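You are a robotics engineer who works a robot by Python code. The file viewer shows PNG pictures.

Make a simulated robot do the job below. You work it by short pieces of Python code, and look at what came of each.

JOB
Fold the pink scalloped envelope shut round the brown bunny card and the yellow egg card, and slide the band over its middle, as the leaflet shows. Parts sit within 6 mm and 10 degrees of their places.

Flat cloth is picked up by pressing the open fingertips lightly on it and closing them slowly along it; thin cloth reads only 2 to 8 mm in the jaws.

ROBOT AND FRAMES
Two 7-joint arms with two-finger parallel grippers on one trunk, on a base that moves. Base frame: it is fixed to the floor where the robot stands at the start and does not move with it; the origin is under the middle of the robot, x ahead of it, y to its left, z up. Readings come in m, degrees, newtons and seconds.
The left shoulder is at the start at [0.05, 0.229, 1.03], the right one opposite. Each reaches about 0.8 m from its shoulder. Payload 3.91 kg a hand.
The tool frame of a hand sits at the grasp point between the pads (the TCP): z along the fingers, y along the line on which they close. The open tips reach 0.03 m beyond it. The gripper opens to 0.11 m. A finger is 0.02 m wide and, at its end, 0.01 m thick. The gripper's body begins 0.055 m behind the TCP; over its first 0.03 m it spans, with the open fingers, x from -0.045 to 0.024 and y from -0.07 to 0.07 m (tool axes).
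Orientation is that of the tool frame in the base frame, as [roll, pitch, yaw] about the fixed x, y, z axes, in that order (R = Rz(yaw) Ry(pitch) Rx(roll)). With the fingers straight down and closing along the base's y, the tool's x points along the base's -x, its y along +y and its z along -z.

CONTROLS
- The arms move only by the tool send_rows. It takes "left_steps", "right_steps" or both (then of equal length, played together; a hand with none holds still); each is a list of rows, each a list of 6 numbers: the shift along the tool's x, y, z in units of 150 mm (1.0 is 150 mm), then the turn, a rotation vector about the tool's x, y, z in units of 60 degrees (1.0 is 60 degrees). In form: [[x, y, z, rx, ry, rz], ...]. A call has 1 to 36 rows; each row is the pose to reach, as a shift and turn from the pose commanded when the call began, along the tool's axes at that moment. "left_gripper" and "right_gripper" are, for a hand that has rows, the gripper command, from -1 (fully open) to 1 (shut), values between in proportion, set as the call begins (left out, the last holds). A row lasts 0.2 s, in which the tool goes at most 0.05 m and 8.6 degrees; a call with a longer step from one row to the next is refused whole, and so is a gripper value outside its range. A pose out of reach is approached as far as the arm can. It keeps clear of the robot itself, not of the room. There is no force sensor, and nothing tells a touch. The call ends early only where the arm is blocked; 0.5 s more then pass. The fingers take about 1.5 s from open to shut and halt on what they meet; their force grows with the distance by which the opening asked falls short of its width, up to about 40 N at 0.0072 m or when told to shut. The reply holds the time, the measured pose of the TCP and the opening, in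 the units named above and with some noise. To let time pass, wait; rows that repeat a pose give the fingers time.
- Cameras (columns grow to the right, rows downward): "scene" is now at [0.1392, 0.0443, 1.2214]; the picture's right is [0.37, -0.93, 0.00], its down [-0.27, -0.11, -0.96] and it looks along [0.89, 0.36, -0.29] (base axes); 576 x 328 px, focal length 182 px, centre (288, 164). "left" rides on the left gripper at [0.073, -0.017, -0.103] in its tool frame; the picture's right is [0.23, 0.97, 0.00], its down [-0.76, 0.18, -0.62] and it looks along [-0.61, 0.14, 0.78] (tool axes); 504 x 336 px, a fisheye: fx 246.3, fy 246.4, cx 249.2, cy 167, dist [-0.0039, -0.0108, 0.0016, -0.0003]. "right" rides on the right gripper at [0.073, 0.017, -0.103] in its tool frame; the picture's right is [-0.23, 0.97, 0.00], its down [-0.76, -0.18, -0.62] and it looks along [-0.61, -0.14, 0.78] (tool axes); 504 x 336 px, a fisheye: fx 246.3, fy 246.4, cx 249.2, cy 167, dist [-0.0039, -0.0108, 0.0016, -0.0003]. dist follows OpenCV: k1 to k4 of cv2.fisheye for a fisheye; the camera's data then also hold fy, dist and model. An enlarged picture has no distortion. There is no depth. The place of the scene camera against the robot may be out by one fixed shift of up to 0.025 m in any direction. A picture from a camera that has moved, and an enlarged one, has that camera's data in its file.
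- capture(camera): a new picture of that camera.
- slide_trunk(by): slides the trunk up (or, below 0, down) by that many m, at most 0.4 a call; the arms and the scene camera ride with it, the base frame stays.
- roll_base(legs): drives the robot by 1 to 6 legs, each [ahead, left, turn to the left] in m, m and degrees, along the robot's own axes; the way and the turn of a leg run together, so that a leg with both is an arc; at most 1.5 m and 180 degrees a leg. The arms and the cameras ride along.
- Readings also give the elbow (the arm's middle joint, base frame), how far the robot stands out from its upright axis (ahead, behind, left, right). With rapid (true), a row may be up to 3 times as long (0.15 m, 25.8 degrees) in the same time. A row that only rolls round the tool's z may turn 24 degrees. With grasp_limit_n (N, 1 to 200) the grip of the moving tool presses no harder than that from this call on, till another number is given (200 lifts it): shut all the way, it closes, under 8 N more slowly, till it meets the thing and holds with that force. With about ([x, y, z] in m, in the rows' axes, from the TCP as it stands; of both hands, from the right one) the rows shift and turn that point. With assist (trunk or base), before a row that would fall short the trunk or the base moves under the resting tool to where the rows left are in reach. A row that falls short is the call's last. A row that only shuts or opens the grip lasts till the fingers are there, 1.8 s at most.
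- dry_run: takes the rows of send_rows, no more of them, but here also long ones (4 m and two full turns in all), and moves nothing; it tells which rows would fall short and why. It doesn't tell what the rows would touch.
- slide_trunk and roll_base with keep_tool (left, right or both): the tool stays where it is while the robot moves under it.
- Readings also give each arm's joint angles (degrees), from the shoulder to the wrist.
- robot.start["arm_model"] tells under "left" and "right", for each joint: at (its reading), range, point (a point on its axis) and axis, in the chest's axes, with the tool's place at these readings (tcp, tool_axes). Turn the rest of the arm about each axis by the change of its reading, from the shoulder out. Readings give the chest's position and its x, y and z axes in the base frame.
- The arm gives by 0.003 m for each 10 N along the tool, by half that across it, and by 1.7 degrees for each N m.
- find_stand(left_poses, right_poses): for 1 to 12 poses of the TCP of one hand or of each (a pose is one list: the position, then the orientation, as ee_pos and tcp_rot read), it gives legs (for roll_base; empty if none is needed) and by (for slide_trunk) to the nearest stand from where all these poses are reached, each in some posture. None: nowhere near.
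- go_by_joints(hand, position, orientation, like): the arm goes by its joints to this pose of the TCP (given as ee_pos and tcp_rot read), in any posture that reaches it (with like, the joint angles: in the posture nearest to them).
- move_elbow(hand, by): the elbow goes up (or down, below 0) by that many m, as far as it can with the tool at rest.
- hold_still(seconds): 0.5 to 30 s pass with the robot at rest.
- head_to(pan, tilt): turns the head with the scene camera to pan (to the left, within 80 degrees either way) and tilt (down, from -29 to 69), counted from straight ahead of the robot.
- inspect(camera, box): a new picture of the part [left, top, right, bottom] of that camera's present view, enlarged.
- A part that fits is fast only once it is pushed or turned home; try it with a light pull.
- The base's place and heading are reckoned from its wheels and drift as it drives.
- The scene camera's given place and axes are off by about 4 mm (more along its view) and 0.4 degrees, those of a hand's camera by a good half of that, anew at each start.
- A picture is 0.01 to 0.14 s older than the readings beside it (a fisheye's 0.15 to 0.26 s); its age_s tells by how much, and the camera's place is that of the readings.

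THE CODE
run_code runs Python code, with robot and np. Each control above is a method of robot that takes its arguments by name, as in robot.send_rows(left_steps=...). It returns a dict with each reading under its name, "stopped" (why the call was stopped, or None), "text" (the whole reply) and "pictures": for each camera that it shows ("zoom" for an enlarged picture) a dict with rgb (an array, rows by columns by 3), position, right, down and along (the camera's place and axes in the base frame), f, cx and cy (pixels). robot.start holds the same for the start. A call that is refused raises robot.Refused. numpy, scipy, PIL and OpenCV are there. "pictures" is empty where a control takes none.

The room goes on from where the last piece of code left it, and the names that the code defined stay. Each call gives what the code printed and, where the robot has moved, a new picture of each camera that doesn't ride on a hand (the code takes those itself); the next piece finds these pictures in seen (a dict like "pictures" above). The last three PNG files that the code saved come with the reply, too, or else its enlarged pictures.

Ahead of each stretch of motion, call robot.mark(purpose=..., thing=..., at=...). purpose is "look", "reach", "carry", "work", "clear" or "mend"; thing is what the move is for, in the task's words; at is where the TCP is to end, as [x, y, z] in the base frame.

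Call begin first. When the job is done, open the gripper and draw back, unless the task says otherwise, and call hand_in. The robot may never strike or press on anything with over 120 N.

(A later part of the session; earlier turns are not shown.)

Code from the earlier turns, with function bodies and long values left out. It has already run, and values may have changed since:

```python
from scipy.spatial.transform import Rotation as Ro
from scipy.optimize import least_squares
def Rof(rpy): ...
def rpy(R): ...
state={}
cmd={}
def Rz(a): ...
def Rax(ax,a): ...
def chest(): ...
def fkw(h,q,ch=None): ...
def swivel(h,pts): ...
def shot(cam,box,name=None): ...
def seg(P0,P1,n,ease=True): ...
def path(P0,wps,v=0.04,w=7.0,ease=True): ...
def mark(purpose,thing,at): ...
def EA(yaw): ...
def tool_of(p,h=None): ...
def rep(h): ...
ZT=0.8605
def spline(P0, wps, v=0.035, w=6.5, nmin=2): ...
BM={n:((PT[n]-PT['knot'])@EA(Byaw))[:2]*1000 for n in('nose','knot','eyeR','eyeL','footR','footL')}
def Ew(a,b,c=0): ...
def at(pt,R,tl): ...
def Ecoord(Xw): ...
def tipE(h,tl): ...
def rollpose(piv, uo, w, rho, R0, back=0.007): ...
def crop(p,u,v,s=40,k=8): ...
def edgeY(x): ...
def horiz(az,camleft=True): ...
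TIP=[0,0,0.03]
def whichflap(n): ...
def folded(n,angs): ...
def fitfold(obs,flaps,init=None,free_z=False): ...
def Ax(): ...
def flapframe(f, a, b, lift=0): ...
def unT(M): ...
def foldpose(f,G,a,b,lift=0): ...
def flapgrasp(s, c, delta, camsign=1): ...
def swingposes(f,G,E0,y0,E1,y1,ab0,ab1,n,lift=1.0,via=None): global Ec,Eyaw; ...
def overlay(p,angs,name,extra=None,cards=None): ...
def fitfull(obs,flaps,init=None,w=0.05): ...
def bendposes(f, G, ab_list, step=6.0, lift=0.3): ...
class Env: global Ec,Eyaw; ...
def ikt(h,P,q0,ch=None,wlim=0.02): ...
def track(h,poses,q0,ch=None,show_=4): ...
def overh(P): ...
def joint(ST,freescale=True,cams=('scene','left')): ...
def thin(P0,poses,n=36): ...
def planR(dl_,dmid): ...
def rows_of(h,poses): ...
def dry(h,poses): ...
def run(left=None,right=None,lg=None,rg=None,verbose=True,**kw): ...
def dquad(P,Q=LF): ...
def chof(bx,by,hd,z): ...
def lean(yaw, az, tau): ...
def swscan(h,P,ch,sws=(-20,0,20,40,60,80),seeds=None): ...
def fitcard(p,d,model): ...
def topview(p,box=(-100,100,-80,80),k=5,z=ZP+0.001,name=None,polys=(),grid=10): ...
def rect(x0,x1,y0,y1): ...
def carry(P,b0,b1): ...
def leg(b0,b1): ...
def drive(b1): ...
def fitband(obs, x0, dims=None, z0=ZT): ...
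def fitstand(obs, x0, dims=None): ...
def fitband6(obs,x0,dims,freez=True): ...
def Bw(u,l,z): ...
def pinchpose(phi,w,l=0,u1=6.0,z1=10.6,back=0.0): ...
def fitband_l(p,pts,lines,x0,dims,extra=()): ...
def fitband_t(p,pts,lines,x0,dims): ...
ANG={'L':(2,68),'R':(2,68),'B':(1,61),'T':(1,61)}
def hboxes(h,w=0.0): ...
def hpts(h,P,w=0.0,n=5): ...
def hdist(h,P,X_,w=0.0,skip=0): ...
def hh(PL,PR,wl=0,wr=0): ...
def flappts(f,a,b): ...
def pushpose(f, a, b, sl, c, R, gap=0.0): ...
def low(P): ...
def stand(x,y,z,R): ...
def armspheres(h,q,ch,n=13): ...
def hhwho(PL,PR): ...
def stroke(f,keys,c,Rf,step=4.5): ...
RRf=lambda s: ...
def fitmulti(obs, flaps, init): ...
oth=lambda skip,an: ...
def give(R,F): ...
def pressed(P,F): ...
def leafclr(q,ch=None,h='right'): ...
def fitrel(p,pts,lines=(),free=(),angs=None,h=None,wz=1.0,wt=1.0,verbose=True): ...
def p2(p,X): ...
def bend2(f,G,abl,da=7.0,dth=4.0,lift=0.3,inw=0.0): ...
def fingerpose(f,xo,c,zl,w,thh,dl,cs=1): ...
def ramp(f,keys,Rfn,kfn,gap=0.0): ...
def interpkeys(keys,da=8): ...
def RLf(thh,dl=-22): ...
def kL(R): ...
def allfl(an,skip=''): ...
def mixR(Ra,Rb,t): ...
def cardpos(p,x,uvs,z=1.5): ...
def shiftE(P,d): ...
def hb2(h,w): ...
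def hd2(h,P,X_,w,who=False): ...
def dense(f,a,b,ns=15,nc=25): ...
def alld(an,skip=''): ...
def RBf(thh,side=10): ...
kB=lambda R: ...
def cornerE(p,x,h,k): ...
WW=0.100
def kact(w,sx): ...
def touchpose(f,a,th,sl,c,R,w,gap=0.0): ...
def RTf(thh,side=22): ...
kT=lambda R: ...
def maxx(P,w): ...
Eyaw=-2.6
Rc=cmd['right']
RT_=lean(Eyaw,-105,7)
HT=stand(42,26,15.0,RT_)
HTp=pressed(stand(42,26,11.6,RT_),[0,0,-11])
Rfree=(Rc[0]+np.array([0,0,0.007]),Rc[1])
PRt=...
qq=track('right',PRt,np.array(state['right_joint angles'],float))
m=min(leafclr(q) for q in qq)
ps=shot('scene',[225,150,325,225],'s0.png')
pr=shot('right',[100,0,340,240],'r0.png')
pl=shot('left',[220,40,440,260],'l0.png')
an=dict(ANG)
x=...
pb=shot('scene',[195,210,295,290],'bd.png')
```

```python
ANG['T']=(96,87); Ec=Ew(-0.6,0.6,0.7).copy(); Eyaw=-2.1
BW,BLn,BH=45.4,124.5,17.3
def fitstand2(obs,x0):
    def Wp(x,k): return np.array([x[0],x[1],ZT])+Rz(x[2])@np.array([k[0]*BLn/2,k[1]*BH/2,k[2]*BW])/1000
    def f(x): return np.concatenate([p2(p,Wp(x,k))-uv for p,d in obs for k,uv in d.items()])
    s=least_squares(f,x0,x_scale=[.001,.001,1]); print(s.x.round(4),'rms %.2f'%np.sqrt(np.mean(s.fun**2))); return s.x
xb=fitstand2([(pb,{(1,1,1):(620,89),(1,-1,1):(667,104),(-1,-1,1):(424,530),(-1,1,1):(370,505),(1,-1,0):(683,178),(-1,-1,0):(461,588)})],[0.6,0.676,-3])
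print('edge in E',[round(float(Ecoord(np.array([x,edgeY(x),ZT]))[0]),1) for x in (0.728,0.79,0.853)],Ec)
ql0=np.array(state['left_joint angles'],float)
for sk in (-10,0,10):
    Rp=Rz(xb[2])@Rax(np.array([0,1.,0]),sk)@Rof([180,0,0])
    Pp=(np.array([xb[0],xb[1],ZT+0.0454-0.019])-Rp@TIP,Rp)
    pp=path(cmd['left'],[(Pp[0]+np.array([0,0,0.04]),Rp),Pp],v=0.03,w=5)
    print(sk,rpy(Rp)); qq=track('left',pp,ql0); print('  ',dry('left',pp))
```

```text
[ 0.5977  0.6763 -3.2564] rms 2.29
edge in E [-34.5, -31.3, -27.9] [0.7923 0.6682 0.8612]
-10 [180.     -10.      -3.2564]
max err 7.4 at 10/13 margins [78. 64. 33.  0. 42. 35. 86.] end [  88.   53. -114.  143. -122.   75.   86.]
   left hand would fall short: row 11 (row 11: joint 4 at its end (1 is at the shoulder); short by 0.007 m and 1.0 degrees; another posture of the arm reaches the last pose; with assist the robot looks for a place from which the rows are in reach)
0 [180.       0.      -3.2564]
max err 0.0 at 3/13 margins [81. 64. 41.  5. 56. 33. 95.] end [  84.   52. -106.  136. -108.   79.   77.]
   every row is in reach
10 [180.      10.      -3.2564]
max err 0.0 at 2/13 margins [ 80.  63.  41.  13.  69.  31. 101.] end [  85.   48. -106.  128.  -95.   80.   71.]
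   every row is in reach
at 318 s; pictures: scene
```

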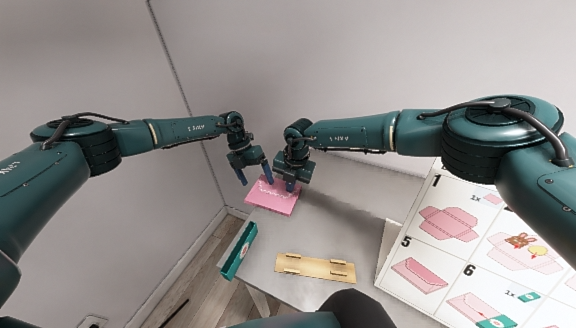

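```python
DEP=19.0
# band frame: u = slide direction (down when standing), l = long axis, n = flower side
def bandT_stand(xb):
    l=Rz(xb[2])@np.array([1.,0,0]); n=Rz(xb[2])@np.array([0,-1.,0]); u=np.array([0,0,-1.])
    return np.array([xb[0],xb[1],ZT+BW/2000]),np.c_[u,l,n]
def bandT_E(xlead,y,zbot,pitch=0,roll=0,yaw=0):
    A=EA(Eyaw+yaw)@Ro.from_euler('yx',[pitch,roll],degrees=True).as_matrix()
    return Ew(xlead,y,zbot)+A@np.array([-BW/2000,0,BH/2000]),A
def toolfor(Bp,G): return (Bp[0]+Bp[1]@G[0],Bp[1]@G[1])
Bs=bandT_stand(xb); print(np.linalg.det(Bs[1]))
for sk,off in ((0,0),(-4,0),(-6,0),(-6,0.008),(-8,0.012)):
    Rp=Rz(xb[2])@Rax(np.array([0,1.,0]),sk)@Rof([180,0,0])
    Pp=(np.array([xb[0]+off,xb[1],ZT+(BW-DEP)/1000])-Rp@TIP,Rp)
    G=(Bs[1].T@(Pp[0]-Bs[0]),Bs[1].T@Pp[1])
    Pi=toolfor(bandT_E(-84,0,-1.7),G); Pe=toolfor(bandT_E(-10,0,0.5),G)
    pp=path(cmd['left'],[(Pp[0]+np.array([0,0,0.04]),Rp),Pp],v=0.045,w=8)
    mid=(np.array([0.68,0.79,0.95]),mixR(Rp,Pi[1],0.45))
    pc=spline(Pp,[(Pp[0]+np.array([0.003,0.005,0.025]),Rp),mid,Pi],v=0.04,w=7.5)
    print('==',sk,off,rpy(Pi[1]).round(1),Pi[0].round(3),len(pp),len(pc)); qq=track('left',pp+pc+seg(Pi,Pe,3),ql0); print(qq[len(pp)-1].round(0),qq[-4].round(0)); print('  ',dry('left',pp+pc+seg(Pi,Pe,3)))
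```

```text
0.9999999999999999
== 0 0 [90.   0.  -2.1] [0.797 0.809 0.867] 9 15
max err 14.5 at 23/27 margins [81. 47. 41.  5. 56.  2. 95.] end [ 53.  32. -83.  32. -10.  96. -34.]
[  84.   52. -106.  136. -108.   79.   77.] [ 55.  26. -83.   7. -12. 113. -36.]
   left hand would fall short: row 24, 25 (row 24: the arm is stretched; short by 0.016 m and 4.0 degrees; another posture of the arm reaches the last pose; with assist the robot looks for a place from which the rows are in reach)
== -4 0 [90.   0.   1.9] [0.795 0.809 0.867] 9 15
max err 6.1 at 23/27 margins [82. 49. 41.  2. 50.  4. 92.] end [ 52.  36. -83.  41.  -8.  89. -34.]
[  82.   53. -106.  139. -114.   79.   80.] [ 54.  26. -84.   8.  -9. 111. -36.]
   left hand would fall short: row 24 (row 24: the arm is stretched; short by 0.008 m and 2.0 degrees; another posture of the arm reaches the last pose; with assist the robot looks for a place from which the rows are in reach)
== -6 0 [90.   0.   3.9] [0.794 0.808 0.867] 10 15
max err 1.9 at 24/28 margins [83. 50. 41.  1. 47.  4. 91.] end [ 51.  38. -83.  45.  -7.  86. -34.]
[  82.   53. -106.  141. -117.   79.   81.] [ 54.  27. -84.   8.  -7. 111. -36.]
   left hand would fall short: row 25 (row 25: the arm is stretched; short by 0.003 m and 1.0 degrees; another posture of the arm reaches the last pose; with assist the robot looks for a place from which the rows are in reach)
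== -6 0.008 [90.   0.   3.9] [0.802 0.808 0.867] 9 15
max err 6.2 at 23/27 margins [83. 49. 42.  2. 48.  5. 92.] end [ 52.  36. -84.  41.  -7.  88. -34.]
[  82.   53. -105.  139. -116.   79.   80.] [ 54.  26. -84.   8.  -7. 110. -36.]
   left hand would fall short: row 24 (row 24: the arm is stretched; short by 0.008 m and 2.0 degrees; another posture of the arm reaches the last pose; with assist the robot looks for a place from which the rows are in reach)
== -8 0.012 [90.   0.   5.9] [0.805 0.808 0.867] 9 15
max err 4.0 at 23/27 margins [83. 49. 42.  2. 46.  7. 91.] end [ 51.  37. -83.  43.  -6.  85. -34.]
[  82.   53. -105.  140. -118.   78.   81.] [ 54.  26. -84.   8.  -6. 108. -35.]
   left hand would fall short: row 24 (row 24: joint 4 at its end (1 is at the shoulder); short by 0.006 m and 1.0 degrees; another posture of the arm reaches the last pose; with assist the robot looks for a place from which the rows are in reach)
at 318 s; pictures: scene
```

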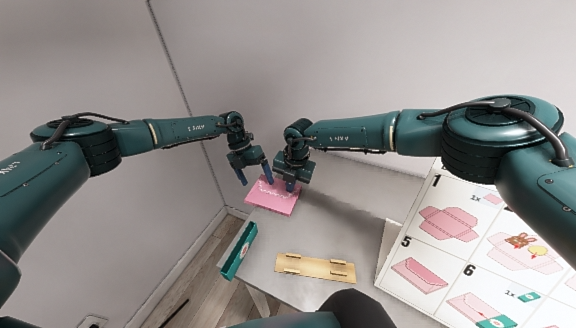

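```python
qr=np.array(state['right_joint angles'],float); print('swivel',swivel('right',fkw('right',qr)[2]),leafclr(qr))
c0=chest(); print(c0)
def chz(dz): return (c0[0]+np.array([0,0,dz]),c0[1])
for dz in (0,-0.03,-0.045,-0.06):
    print(dz,[(o[0],round(float(o[1])),round(float(o[2]),3)) for o in swscan('right',cmd['right'],chz(dz),sws=(20,30,40,50,60),seeds=[qr])])
    q=qr.copy()
    for t in np.linspace(0,dz,6)[1:]:
        o=ikt('right',cmd['right'],q,chz(t)); q=o[0] if isinstance(o,tuple) else o
    print('   min-norm',np.round(q),round(leafclr(q,chz(dz)),3))
for sk in (0,-3,-5):
    Rp=Rz(xb[2])@Rax(np.array([0,1.,0]),sk)@Rof([180,0,0])
    Pp=(np.array([xb[0],xb[1],ZT+(BW-DEP)/1000])-Rp@TIP,Rp)
    G=(Bs[1].T@(Pp[0]-Bs[0]),Bs[1].T@Pp[1])
    for dz in (-0.03,-0.045,-0.06):
        Pi=toolfor(bandT_E(-84,0,-1.7),G); Pe=toolfor(bandT_E(-10,0,0.5),G)
        print(sk,dz,end=' '); qq=track('left',[Pe]+seg(Pe,Pi,4),np.array([53.,36,-83,45,-8,88,-34]),chz(dz))
```

```text
swivel 25.203899713286063 0.041576063858449114
(array([0.3279, 0.4773, 1.1992]), array([[ 0.9939, -0.1101, -0.0003],
       [ 0.1101,  0.9939, -0.0001],
       [ 0.0003,  0.0001,  1.    ]]))
0 [(20, 18, 0.032), (30, 15, 0.05), (40, 12, 0.069), (50, 9, 0.087), (60, 2, 0.106)]
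   min-norm [  91.   -6. -116.   62.  -76.   61.   74.] 0.038
-0.03 [(20, 19, 0.023), (30, 16, 0.041), (40, 13, 0.061), (50, 10, 0.081), (60, 4, 0.1)]
   min-norm [  95.   -5. -114.   64.  -74.   63.   74.] 0.03
-0.045 [(20, 19, 0.019), (30, 17, 0.037), (40, 14, 0.057), (50, 11, 0.077), (60, 5, 0.097)]
   min-norm [  96.   -5. -114.   65.  -73.   64.   75.] 0.026
-0.06 [(20, 19, 0.015), (30, 17, 0.034), (40, 14, 0.053), (50, 11, 0.074), (60, 6, 0.094)]
   min-norm [  98.   -4. -113.   66.  -72.   65.   75.] 0.022
0 -0.03 max err 2.9 at 4/5 margins [112.  50.  57.   6. 155.   0. 138.] end [ 58.  27. -90.   8.  -5. 115. -34.]
0 -0.045 max err 0.0 at 4/5 margins [112.  56.  62.  18. 155.   5. 141.] end [ 58.  33. -85.  20.  -9. 110. -31.]
0 -0.06 max err 0.0 at 4/5 margins [111.  60.  63.  27. 155.   9. 143.] end [ 59.  37. -84.  29.  -9. 106. -29.]
-3 -0.03 max err 0.0 at 4/5 margins [114.  57.  63.  20. 156.   8. 140.] end [ 56.  34. -84.  22.  -8. 107. -32.]
-3 -0.045 max err 0.0 at 4/5 margins [113.  61.  64.  28. 156.  12. 142.] end [ 57.  38. -83.  30.  -8. 103. -30.]
-3 -0.06 max err 0.0 at 0/5 margins [112.  64.  64.  34. 156.  15. 143.] end [ 58.  41. -83.  36.  -8. 100. -29.]
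-5 -0.03 max err 0.0 at 4/5 margins [115.  60.  64.  27. 157.  13. 140.] end [ 55.  37. -83.  29.  -7. 102. -32.]
-5 -0.045 max err 0.0 at 0/5 margins [114.  64.  64.  33. 157.  16. 142.] end [ 56.  41. -83.  35.  -7.  99. -30.]
-5 -0.06 max err 0.0 at 0/5 margins [113.  67.  64.  38. 157.  18. 143.] end [ 57.  44. -83.  40.  -7.  97. -29.]
at 318 s; pictures: none, as the robot has not moved
```

```python
def pickpose(xb,sk=-4,dep=DEP):
    Rp=Rz(xb[2])@Rax(np.array([0,1.,0]),sk)@Rof([180,0,0])
    return (np.array([xb[0],xb[1],ZT+(BW-dep)/1000])-Rp@TIP,Rp)
Pp=pickpose(xb); Pab=(Pp[0]+np.array([0.004,0,0.028]),Pp[1])
Lc=cmd['left']
wp=[shiftE(Lc,(-4,-6,18)), at(Ew(-62,-55,48),mixR(Lc[1],Pp[1],0.35),TIP), at(Ew(-18,-150,64),mixR(Lc[1],Pp[1],0.9),TIP), Pab]
PL=spline(Lc,wp,v=0.026,w=5)
envpts=alld(ANG)
bandpts=np.array([np.array([xb[0],xb[1],ZT])+Rz(xb[2])@np.array([l,s,z]) for l in np.linspace(-0.0625,0.0625,25) for s in(-0.009,0.009) for z in (0.01,0.025,0.0455)])
for i,P in enumerate(PL):
    w=max(0.045,0.1-0.014*i)
    print(Ecoord(P[0]+P[1]@TIP).round(0),'env',hd2('left',P,envpts,w),hd2('left',P,envpts,0.045),'band',hd2('left',P,bandpts,w),'hh',round(hh(P,cmd['right'],w,0)*1000))
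print(dry('left',PL+seg(Pab,Pp,3)))
```

```text
[-74.  22.  12.] env 16.9 6.6 band 147.4 hh 22
[-74.  13.  23.] env 25.0 17.9 band 138.1 hh 24
[-72.  -5.  33.] env 32.5 24.1 band 120.3 hh 24
[-68. -29.  41.] env 30.7 28.3 band 96.3 hh 20
[-62. -55.  48.] env 31.7 31.7 band 72.1 hh 25
[-54. -78.  53.] env 37.1 37.1 band 49.0 hh 21
[ -43. -100.   58.] env 51.9 51.9 band 28.3 hh 20
[ -32. -122.   62.] env 70.8 70.8 band 18.7 hh 24
[ -21. -143.   64.] env 89.2 89.2 band 19.6 hh 28
[ -13. -162.   63.] env 105.4 105.4 band 17.6 hh 31
[  -6. -178.   59.] env 118.5 118.5 band 15.2 hh 45
[  -1. -191.   54.] env 129.0 129.0 band 15.6 hh 59
every row is in reach
at 318 s; pictures: scene
```

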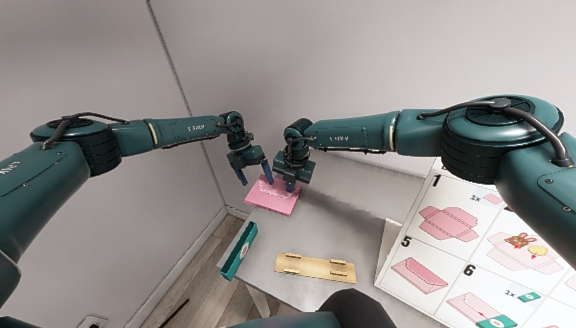

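```python
mark('reach','band',Pp[0])
r=run(left=PL+[PL[-1]],lg=0.045)
rep('left');rep('right')
ps=shot('scene',[205,165,325,285],'s0.png'); pl=shot('left',[150,0,390,240],'l0.png')
```

```text
t 320.3 chest [0.3279, 0.4773, 1.1996]
left p [0.5995 0.6774 0.9429] err mm [-0.1  0.9 -1.9] rpy [180.0, -4.3, -3.3] rerr [-0.02 -0.3  -0.04] w 0.0447 q [89.0, 52.8, -106.1, 140.1, -107.7, 78.9, 79.9] el [0.5298, 0.9673, 1.1904]
left cam-pose [0.6003 0.6774 0.943 ] err mm [ 0.7  0.9 -1.8] rerr [-0.01 -0.48 -0.05]
right cam-pose [0.8157 0.6194 0.9007] err mm [ 0.8 -1.7  0.8] rerr [ 0.02 -0.13 -0.1 ]
at 320 s; pictures: scene, s0.png, l0.png
```

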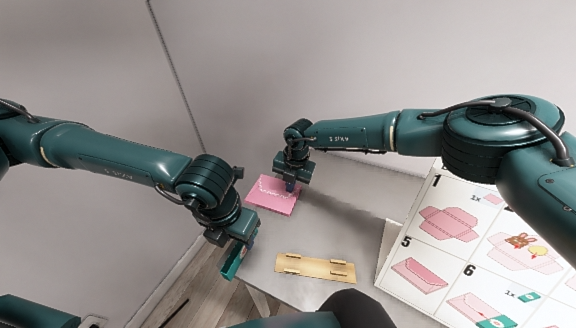

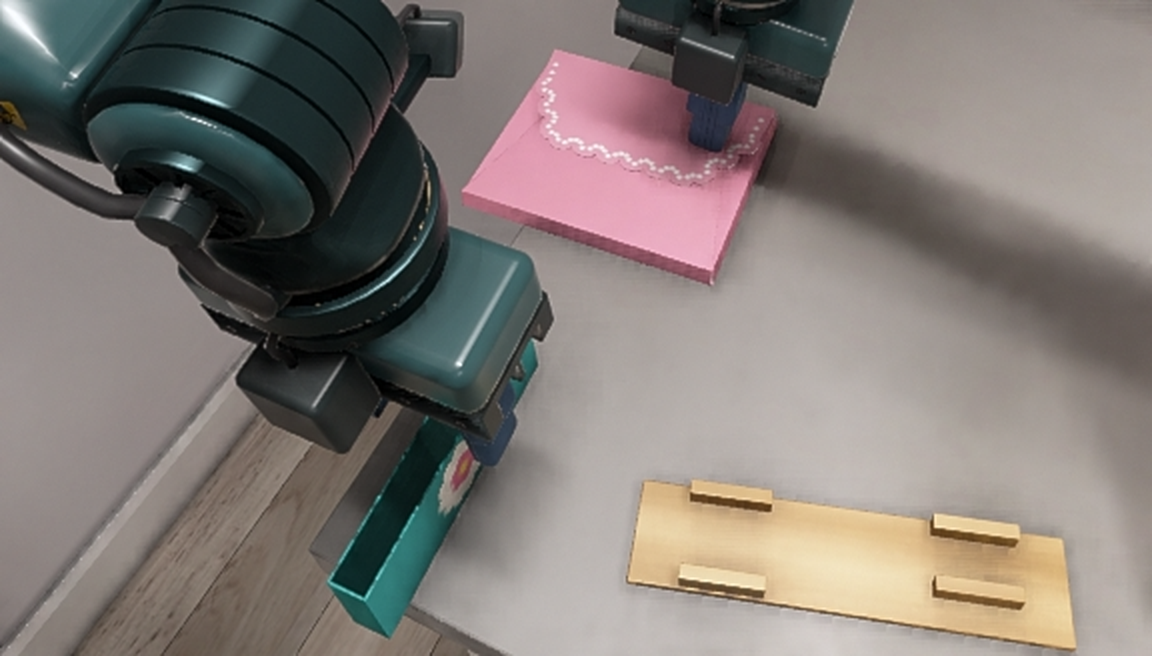

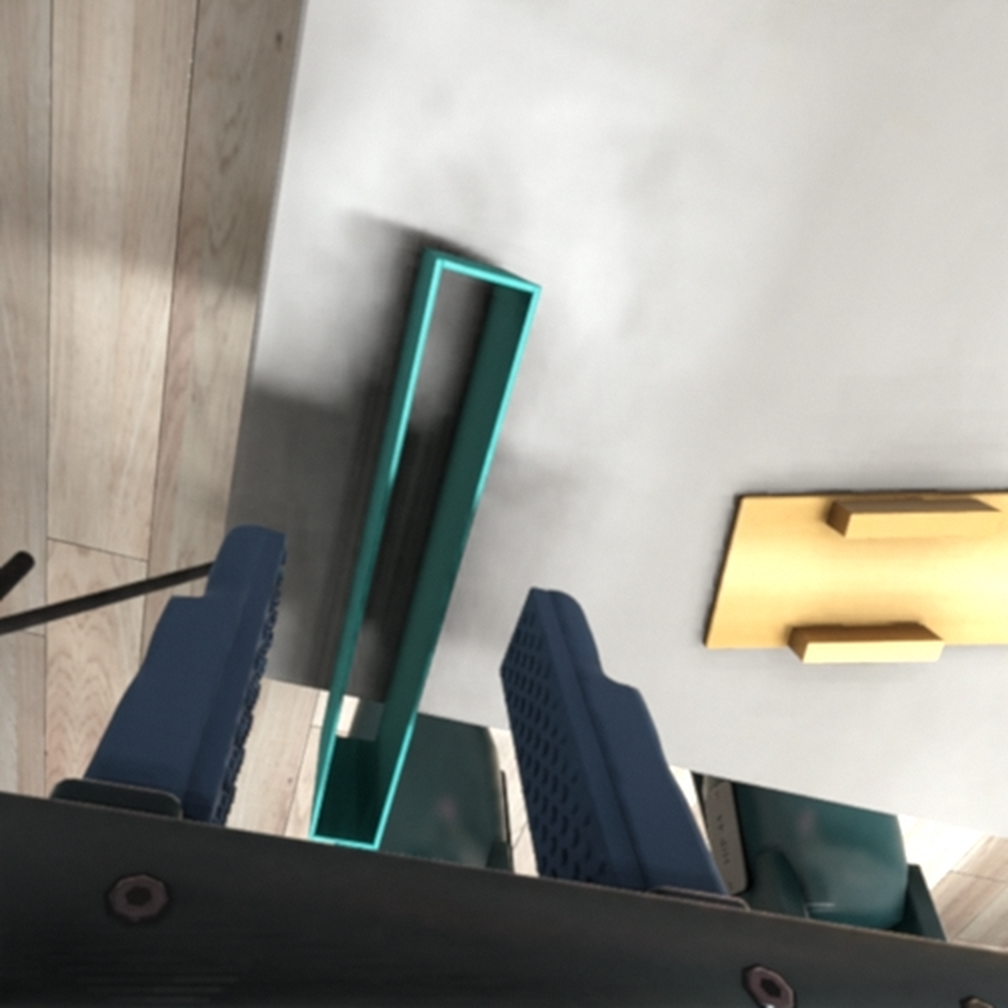

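```python
def fitband6t(p,pts,B0,lines=(),dims=(BW,BLn,BH),wreg=None,verbose=True):
    """band pose (centre, axes u,l,n) from corner picks k=(su,sl,sn) or with inset: (su,sl,sn,'i')"""
    def loc(k):
        i=1.0 if len(k)>3 else 0.0
        return np.array([k[0]*dims[0]/2,k[1]*(dims[1]/2-i),k[2]*(dims[2]/2-i)])/1000
    def un(x): return (B0[0]+B0[1]@x[:3]/1000,B0[1]@Ro.from_rotvec(np.radians(x[3:])).as_matrix())
    def f(x):
        B=un(x); r=[]
        for k,uv in pts.items(): r+=list((p2(p,B[0]+B[1]@loc(k))-uv)/2)
        for k0_,k1_,uv in lines:
            a=p2(p,B[0]+B[1]@loc(k0_)); b=p2(p,B[0]+B[1]@loc(k1_)); d=(b-a)/np.linalg.norm(b-a); r.append((d[0]*(uv[1]-a[1])-d[1]*(uv[0]-a[0]))/2)
        return np.r_[r,x*(wreg if wreg is not None else 0.02)]
    s=least_squares(f,np.zeros(6)); sd=np.sqrt(np.diag(np.linalg.pinv(s.jac.T@s.jac)))
    if verbose: print('d(u,l,n,ru,rl,rn)',s.x.round(2),'sd',sd.round(2),'rms %.2f'%np.sqrt(np.mean(s.fun**2)))
    return un(s.x)
Bm=fitband6t(pl,{(-1,1,-1):(437,257),(-1,1,1):(541,288),(-1,-1,1):(379,848),(-1,-1,-1):(311,838),(1,1,-1):(426,248)},Bs,wreg=np.array([0.3,0.02,0.02,0.02,2,2]))
Pt=tool_of(pl,'left'); print('band in tool',(Pt[1].T@(Bm[0]-Pt[0])*1000).round(1),Ro.from_matrix(Pt[1].T@Bm[1]@np.array([[0,0,1],[1,0,0],[0,1,0.]])).as_rotvec(degrees=True).round(2))
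print('expected    ',(cmd['left'][1].T@(Bs[0]-cmd['left'][0])*1000).round(1))
print(Bm[0],Bs[0], (Pt[1].T@Bm[1]).round(3),(cmd['left'][1].T@Bs[1]).round(3))
```

```text
d(u,l,n,ru,rl,rn) [-1.69 -1.34  0.4  -0.43 -0.17  0.03] sd [0.62 0.19 0.24 0.19 0.39 0.35] rms 0.36
band in tool [-8.4  1.6 57.6] [-0.16 -4.45 -0.49]
expected     [-6.2  0.2 61.3]
[0.5963 0.676  0.8849] [0.5977 0.6763 0.8832] [[-0.077  0.997  0.009]
 [ 0.003 -0.008  1.   ]
 [ 0.997  0.078 -0.003]] [[-0.07   0.998  0.   ]
 [-0.    -0.     1.   ]
 [ 0.998  0.07   0.   ]]
at 320 s; pictures: none, as the robot has not moved
```

```python
Pp2=(Pp[0]+Pp[1]@np.array([-1.5,0.8,-1.5])/1000,Pp[1])
rows=seg(cmd['left'],Pp2,4)
r=run(left=rows)
r=run(left=[Pp2],lg=0.0,grasp_limit_n=14)
pl=shot('left',[150,0,390,240],'l0.png')
```

```text
t 321.5 chest [0.3279, 0.4773, 1.1997]
left p [0.5935 0.6767 0.9162] err mm [-0.5  1.  -2. ] rpy [179.9, -4.2, -3.3] rerr [-0.11 -0.19 -0.05] w 0.0447 q [84.8, 52.2, -108.6, 139.3, -113.8, 77.2, 81.1] el [0.5301, 0.9644, 1.174]
t 324.0 chest [0.3279, 0.4773, 1.1997]
left p [0.593  0.6766 0.9167] err mm [-1.   0.9 -1.5] rpy [179.9, -4.1, -3.3] rerr [-0.11 -0.09 -0.05] w 0.0171 q [84.8, 52.3, -108.4, 139.3, -113.5, 77.2, 81.0] el [0.5301, 0.9644, 1.174]
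at 324 s; pictures: scene, l0.png
```

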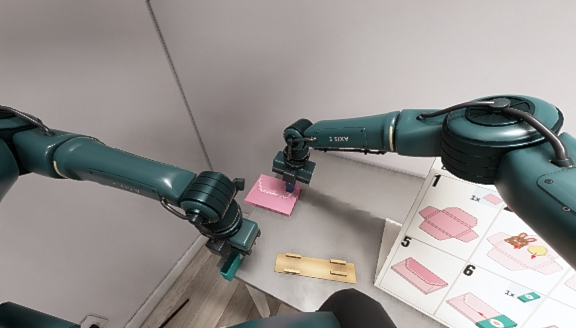

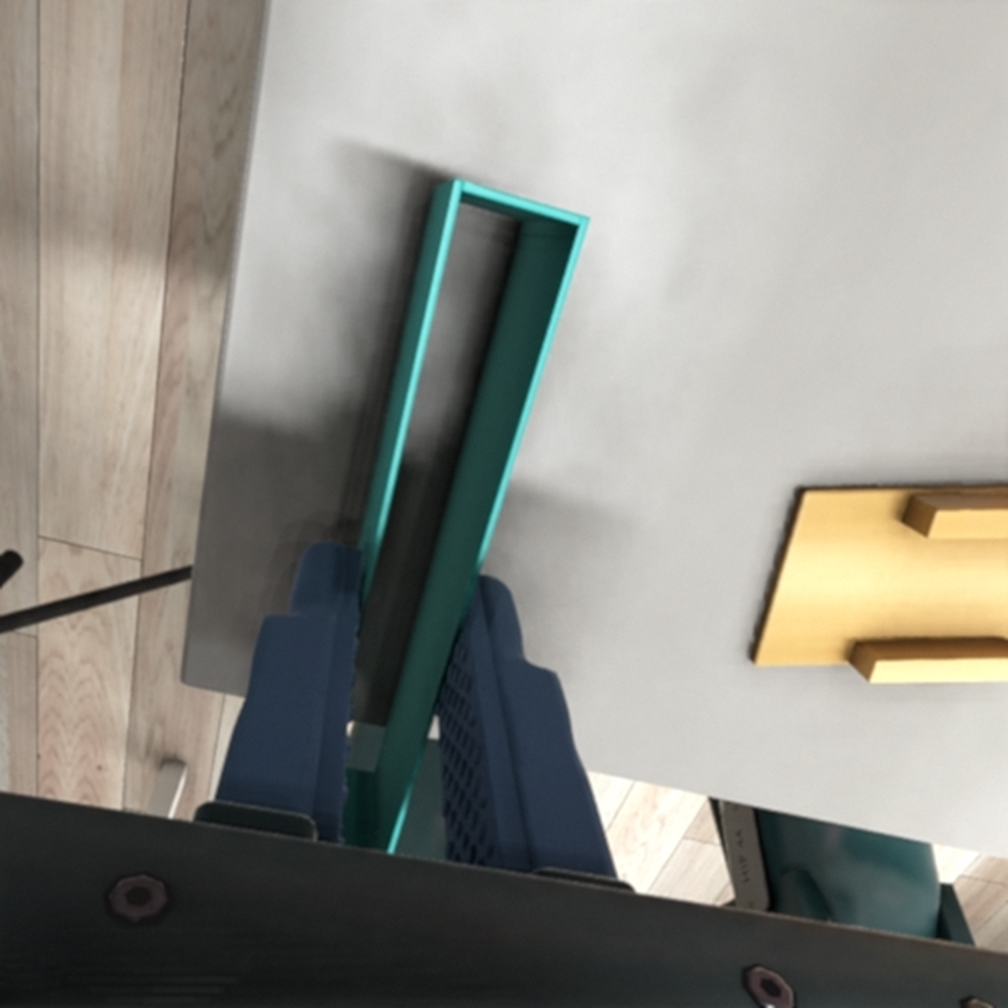

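```python
Bm=fitband6t(pl,{(-1,1,-1):(456,179),(-1,1,1):(590,217),(1,1,-1):(435,186),(1,1,1,'i'):(520,220),(1,-1,1,'i'):(376,771),(-1,1,1,'i'):(580,223),(-1,1,-1,'i'):(462,190)},Bs,
   lines=[((-1,1,1),(-1,-1,1),(398,850)),((-1,1,1),(-1,-1,1),(482,572)),((1,1,-1),(1,-1,-1),(360,548))],wreg=np.array([0.3,0.02,0.02,0.02,1,1]))
Pt=tool_of(pl,'left'); Gm=(Pt[1].T@(Bm[0]-Pt[0]),Pt[1].T@Bm[1]); print((Gm[0]*1000).round(1),Gm[1].round(4))
Bn=(Pp2[1].T@(Bs[0]-Pp2[0]),Pp2[1].T@Bs[1]); print((Bn[0]*1000).round(1),Bn[1].round(4))
```

```text
d(u,l,n,ru,rl,rn) [-2.62  1.03 -1.51 -0.6   0.41 -0.2 ] sd [0.76 0.1  0.19 0.16 0.29 0.25] rms 0.48
[ 3.  -0.3 31.1] [[-0.0757  0.9971  0.0102]
 [-0.0086 -0.0108  0.9999]
 [ 0.9971  0.0756  0.0094]]
[ 1.2 -0.8 35.2] [[-0.0698  0.9976  0.    ]
 [-0.     -0.      1.    ]
 [ 0.9976  0.0698  0.    ]]
at 324 s; pictures: none, as the robot has not moved
```

```python
Gt=(-Gm[1].T@Gm[0],Gm[1].T)   # tool in band frame
def bandof(P): return (P[0]+P[1]@Gm[0],P[1]@Gm[1])
bl=np.array([[u,l,n] for u in(-BW/2,0,BW/2) for l in np.linspace(-BLn/2,BLn/2,9) for n in(-BH/2,BH/2)])/1000
def bpts(P): B=bandof(P); return B[0]+bl@B[1].T
tabbig=np.array([[x,edgeY(x)-d,ZT-z] for x in np.arange(0.553,0.97,0.004) for d,z in ((0,0),(0.005,0),(0.012,0),(0.02,0),(0.03,0),(0.045,0),(0.06,0),(0,0.012),(0,0.025))])
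Pi=toolfor(bandT_E(-90,0,-1.7),Gt); DZ=0.045
Pih=(Pi[0]+np.array([0,0,DZ]),Pi[1]); Lc=cmd['left']
mid=(np.array([0.675,0.765,0.955]),mixR(Lc[1],Pi[1],0.42))
PC=spline(Lc,[(Lc[0]+np.array([0.004,0.005,0.02]),Lc[1]),mid,(Pih[0]+np.array([-0.035,0.004,0.008]),mixR(Lc[1],Pi[1],0.88)),Pih],v=0.03,w=6)
from scipy.spatial import cKDTree
tt=cKDTree(tabbig); te=cKDTree(envpts)
for P in PC: print(P[0].round(3),rpy(P[1]).round(0),'band-table %.0f band-env %.0f'%(tt.query(bpts(P))[0].min()*1000,te.query(bpts(P))[0].min()*1000),'hand-table',hd2('left',P,tabbig,0.017),'hand-env',hd2('left',P,envpts,0.017),'hh',round(hh(P,cmd['right'],0.017,0)*1000))
ql=np.array(state['left_joint angles'],float); qq=track('left',PC,ql); print(dry('left',PC))
for q in qq[::3]: print(fkw('left',q)[2][3].round(3),fkw('left',q)[2][5].round(3))
```

```text
[0.597 0.679 0.935] [180.  -4.  -3.] band-table 21 band-env 71 hand-table 44.1 hand-env 129.3 hh 62
[0.601 0.685 0.941] [177.  -4.  -3.] band-table 26 band-env 67 hand-table 49.0 hand-env 126.4 hh 59
[0.608 0.693 0.944] [173.  -4.  -3.] band-table 30 band-env 62 hand-table 51.4 hand-env 121.1 hh 59
[0.617 0.704 0.948] [168.  -4.  -2.] band-table 33 band-env 55 hand-table 53.5 hand-env 114.0 hh 64
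[0.628 0.717 0.951] [163.  -4.  -2.] band-table 36 band-env 47 hand-table 56.5 hand-env 105.3 hh 77
[0.64  0.731 0.953] [158.  -4.  -1.] band-table 40 band-env 39 hand-table 61.2 hand-env 95.3 hh 95
[0.653 0.745 0.954] [152.  -4.  -1.] band-table 44 band-env 34 hand-table 67.4 hand-env 84.9 hh 96
[0.667 0.758 0.955] [146.  -4.  -1.] band-table 50 band-env 33 hand-table 73.7 hand-env 75.6 hh 97
[0.679 0.768 0.955] [140.  -4.  -0.] band-table 56 band-env 36 hand-table 79.0 hand-env 68.5 hh 104
[0.691 0.778 0.953] [134.  -3.   0.] band-table 60 band-env 36 hand-table 83.1 hand-env 62.8 hh 112
[0.701 0.789 0.948] [128.  -3.   1.] band-table 63 band-env 36 hand-table 86.5 hand-env 58.4 hh 109
[0.712 0.798 0.942] [122.  -3.   1.] band-table 66 band-env 36 hand-table 89.4 hand-env 55.6 hh 109
[0.723 0.805 0.936] [116.  -2.   1.] band-table 69 band-env 36 hand-table 91.8 hand-env 54.6 hh 109
[0.734 0.811 0.93 ] [110.  -2.   2.] band-table 71 band-env 36 hand-table 93.3 hand-env 54.2 hh 109
[0.745 0.815 0.925] [105.  -2.   2.] band-table 72 band-env 36 hand-table 93.7 hand-env 53.0 hh 109
[0.757 0.816 0.921] [101.  -1.   2.] band-table 72 band-env 37 hand-table 93.0 hand-env 52.5 hh 109
[0.769 0.815 0.917] [96. -1.  2.] band-table 72 band-env 36 hand-table 91.5 hand-env 50.4 hh 107
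[0.781 0.814 0.915] [93. -1.  2.] band-table 71 band-env 35 hand-table 89.5 hand-env 47.8 hh 106
[0.792 0.812 0.912] [89. -1.  2.] band-table 70 band-env 34 hand-table 87.5 hand-env 45.4 hh 105
max err 0.0 at 18/19 margins [82. 63. 40.  4. 54. 14. 92.] end [ 57.  40. -86.  33.  -5. 101. -32.]
every row is in reach
[0.524 0.969 1.185] [0.583 0.68  1.125]
[0.462 1.001 1.19 ] [0.605 0.743 1.133]
[0.412 1.015 1.188] [0.643 0.835 1.121]
[0.413 1.014 1.176] [0.682 0.916 1.084]
[0.444 1.002 1.146] [0.715 0.976 1.019]
[0.489 0.972 1.103] [0.749 1.002 0.955]
[0.54  0.917 1.064] [0.785 1.002 0.911]
at 324 s; pictures: scene
```

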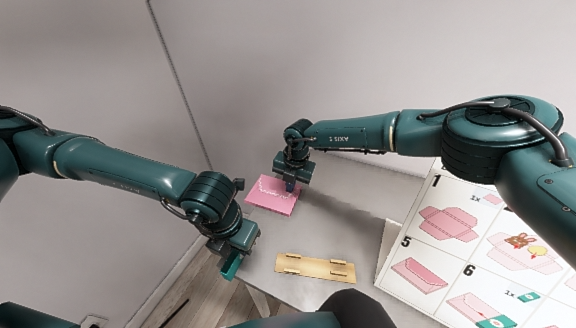

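```python
mid=(np.array([0.70,0.745,0.965]),mixR(Lc[1],Pi[1],0.3))
PC=spline(Lc,[(Lc[0]+np.array([0.006,0.003,0.022]),Lc[1]),mid,(Pih[0]+np.array([-0.025,-0.006,0.02]),mixR(Lc[1],Pi[1],0.72)),Pih],v=0.03,w=6)
print([ (round(tt.query(bpts(P))[0].min()*1000),round(te.query(bpts(P))[0].min()*1000),round(hh(P,cmd['right'],0.017,0)*1000)) for P in PC])
qq=track('left',PC,ql); print(dry('left',PC))
el=np.array([fkw('left',q)[2][3] for q in qq]); print(el[el[:,0].argmin()].round(3),len(PC))
```

```text
[(21, 70, 62), (30, 65, 55), (36, 54, 48), (42, 42, 51), (47, 35, 60), (52, 38, 59), (57, 40, 59), (60, 41, 71), (63, 39, 79), (65, 37, 81), (68, 35, 85), (69, 35, 90), (70, 34, 94), (70, 34, 96), (70, 34, 98), (70, 33, 100), (70, 33, 102), (70, 34, 104), (70, 34, 105)]
max err 0.0 at 18/19 margins [81. 63. 41.  4. 55. 14. 92.] end [ 54.  40. -79.  33. -10. 101. -30.]
every row is in reach
[0.447 1.006 1.18 ] 19
at 324 s; pictures: scene
```

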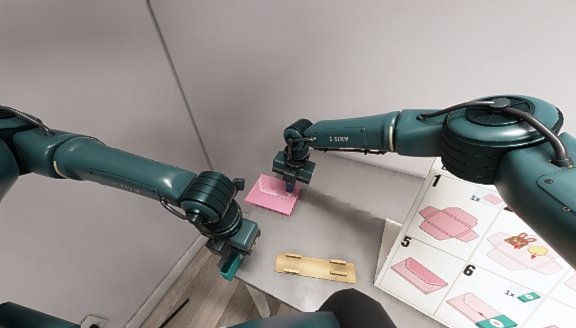

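```python
mark('carry','band',Pi[0])
r=run(left=PC+[PC[-1]])
rep('left');rep('right')
ps=shot('scene',[205,145,325,235],'s0.png'); pl=shot('left',[130,0,370,240],'l0.png')
print('leaf',leafclr(np.array(state['right_joint angles'])))
```

```text
t 328.3 chest [0.3274, 0.4783, 1.2031]
left p [0.7915 0.8123 0.911 ] err mm [-0.7  0.5 -1.5] rpy [89.5, -0.8, 2.3] rerr [ 0.05 -0.22  0.06] w 0.0171 q [55.0, 39.1, -80.9, 31.3, -8.9, 101.8, -31.4] el [0.5413, 0.913, 1.0597]
left cam-pose [0.7904 0.8131 0.9124] err mm [-1.8  1.3 -0. ] rerr [ 0.24 -0.27  0.04]
right cam-pose [0.8159 0.6195 0.9007] err mm [ 1.1 -1.7  0.8] rerr [-0.01 -0.08 -0.09]
leaf 0.04357898120244294
at 328 s; pictures: scene, s0.png, l0.png
```

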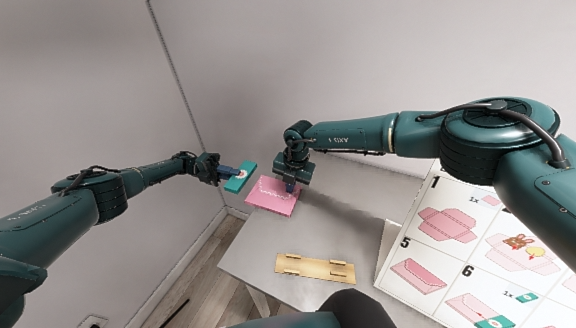

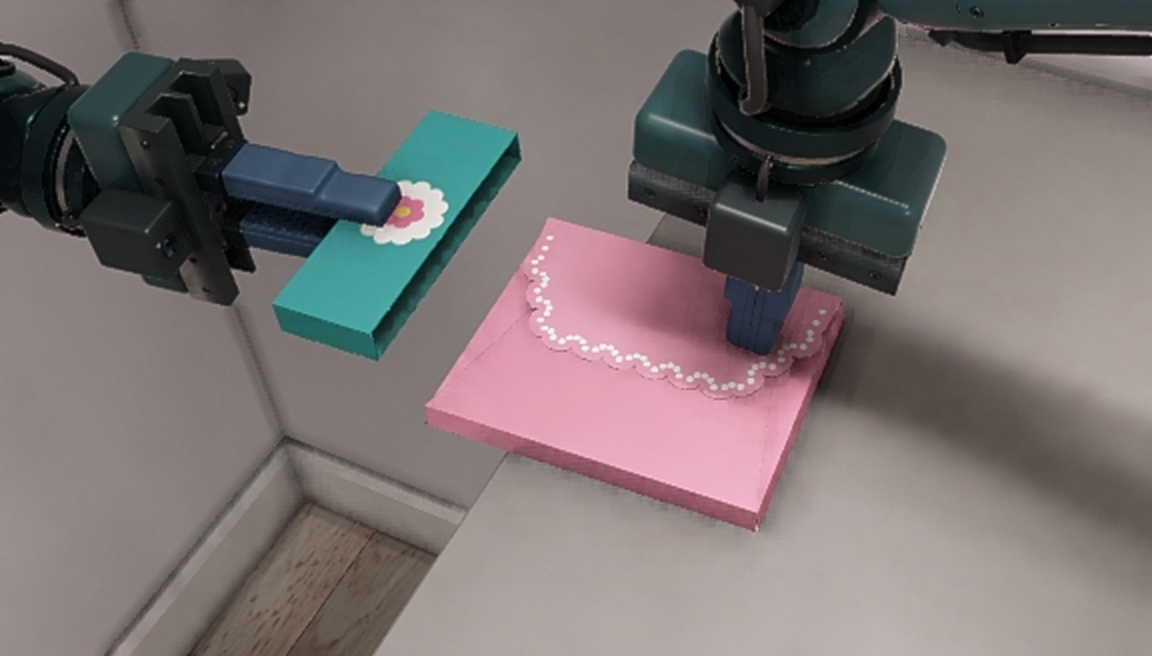

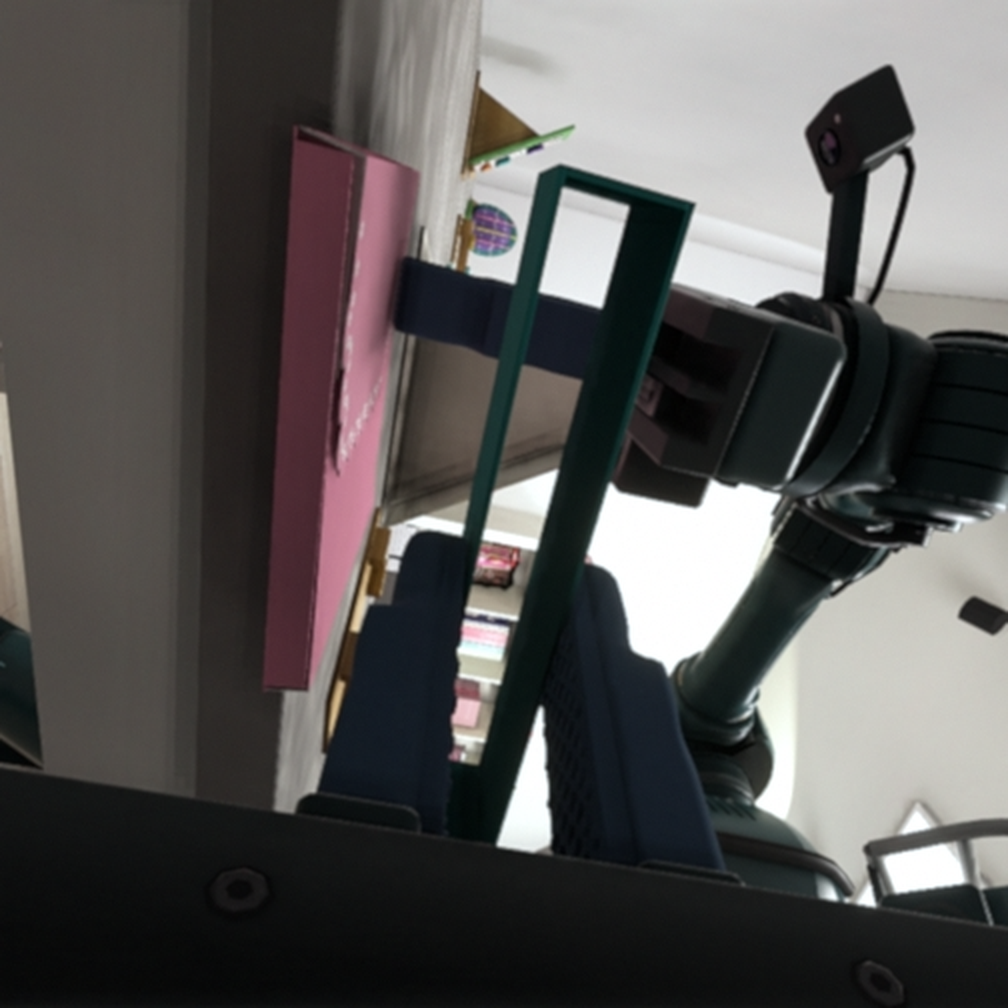

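```python
pA=shot('left',[185,20,305,140],'a.png'); pB=shot('left',[165,110,265,210],'b.png')
```

```text
at 328 s; pictures: a.png, b.png
```

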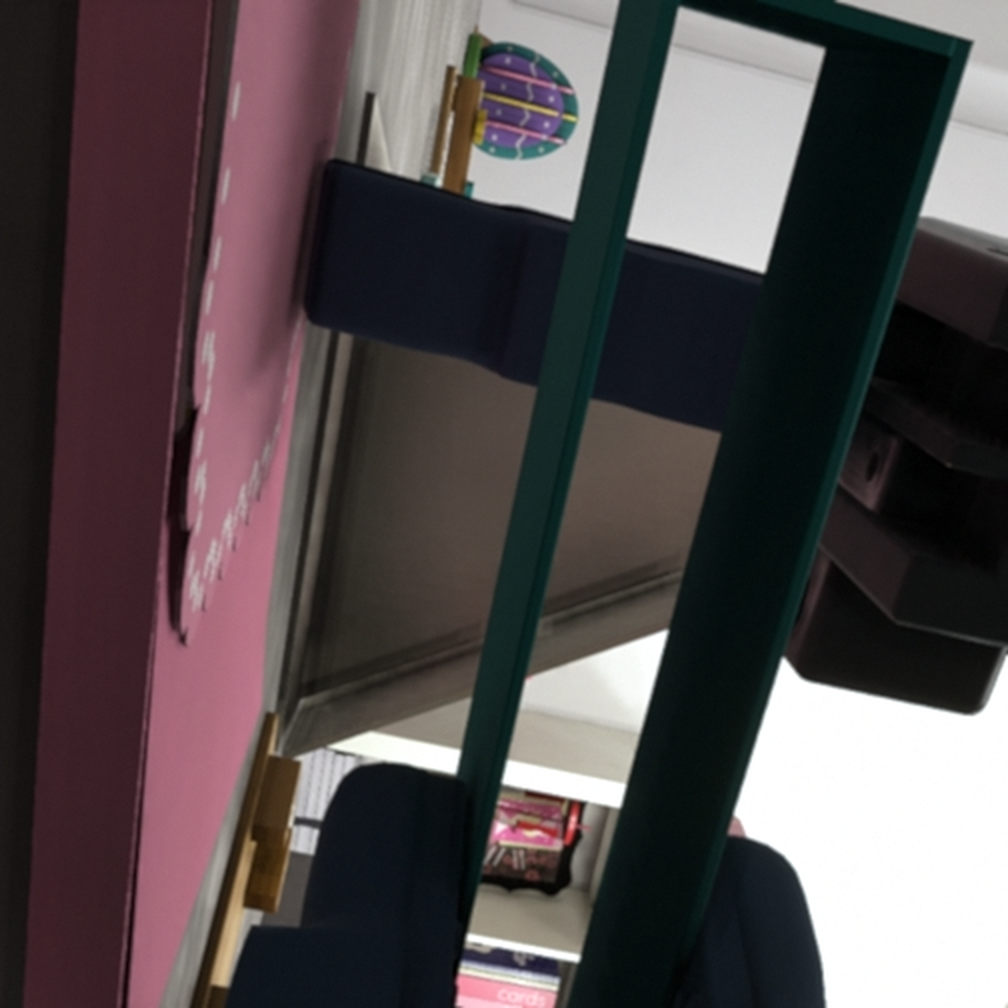

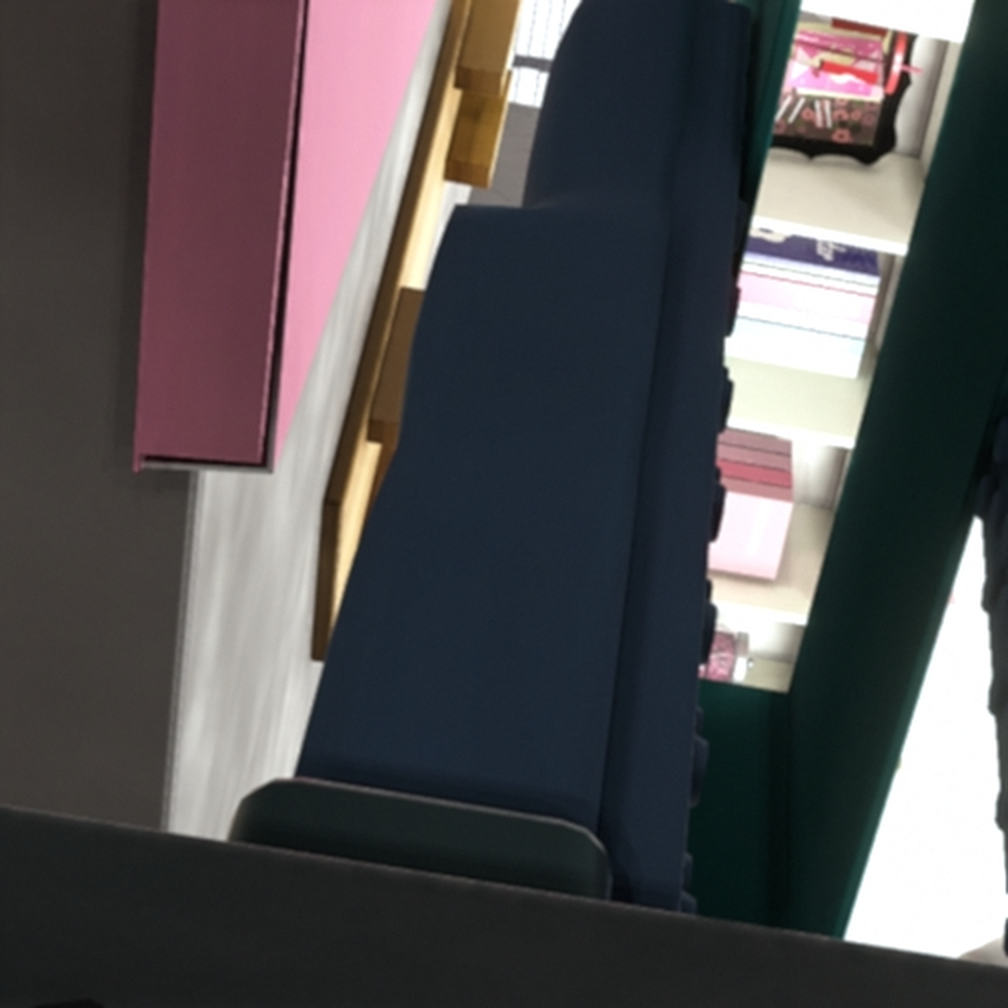

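```python
pA=shot('left',[185,0,305,120],'a.png'); pA=shot('left',[190,0,290,70],'a.png')
```

```text
at 328 s; pictures: a.png
```

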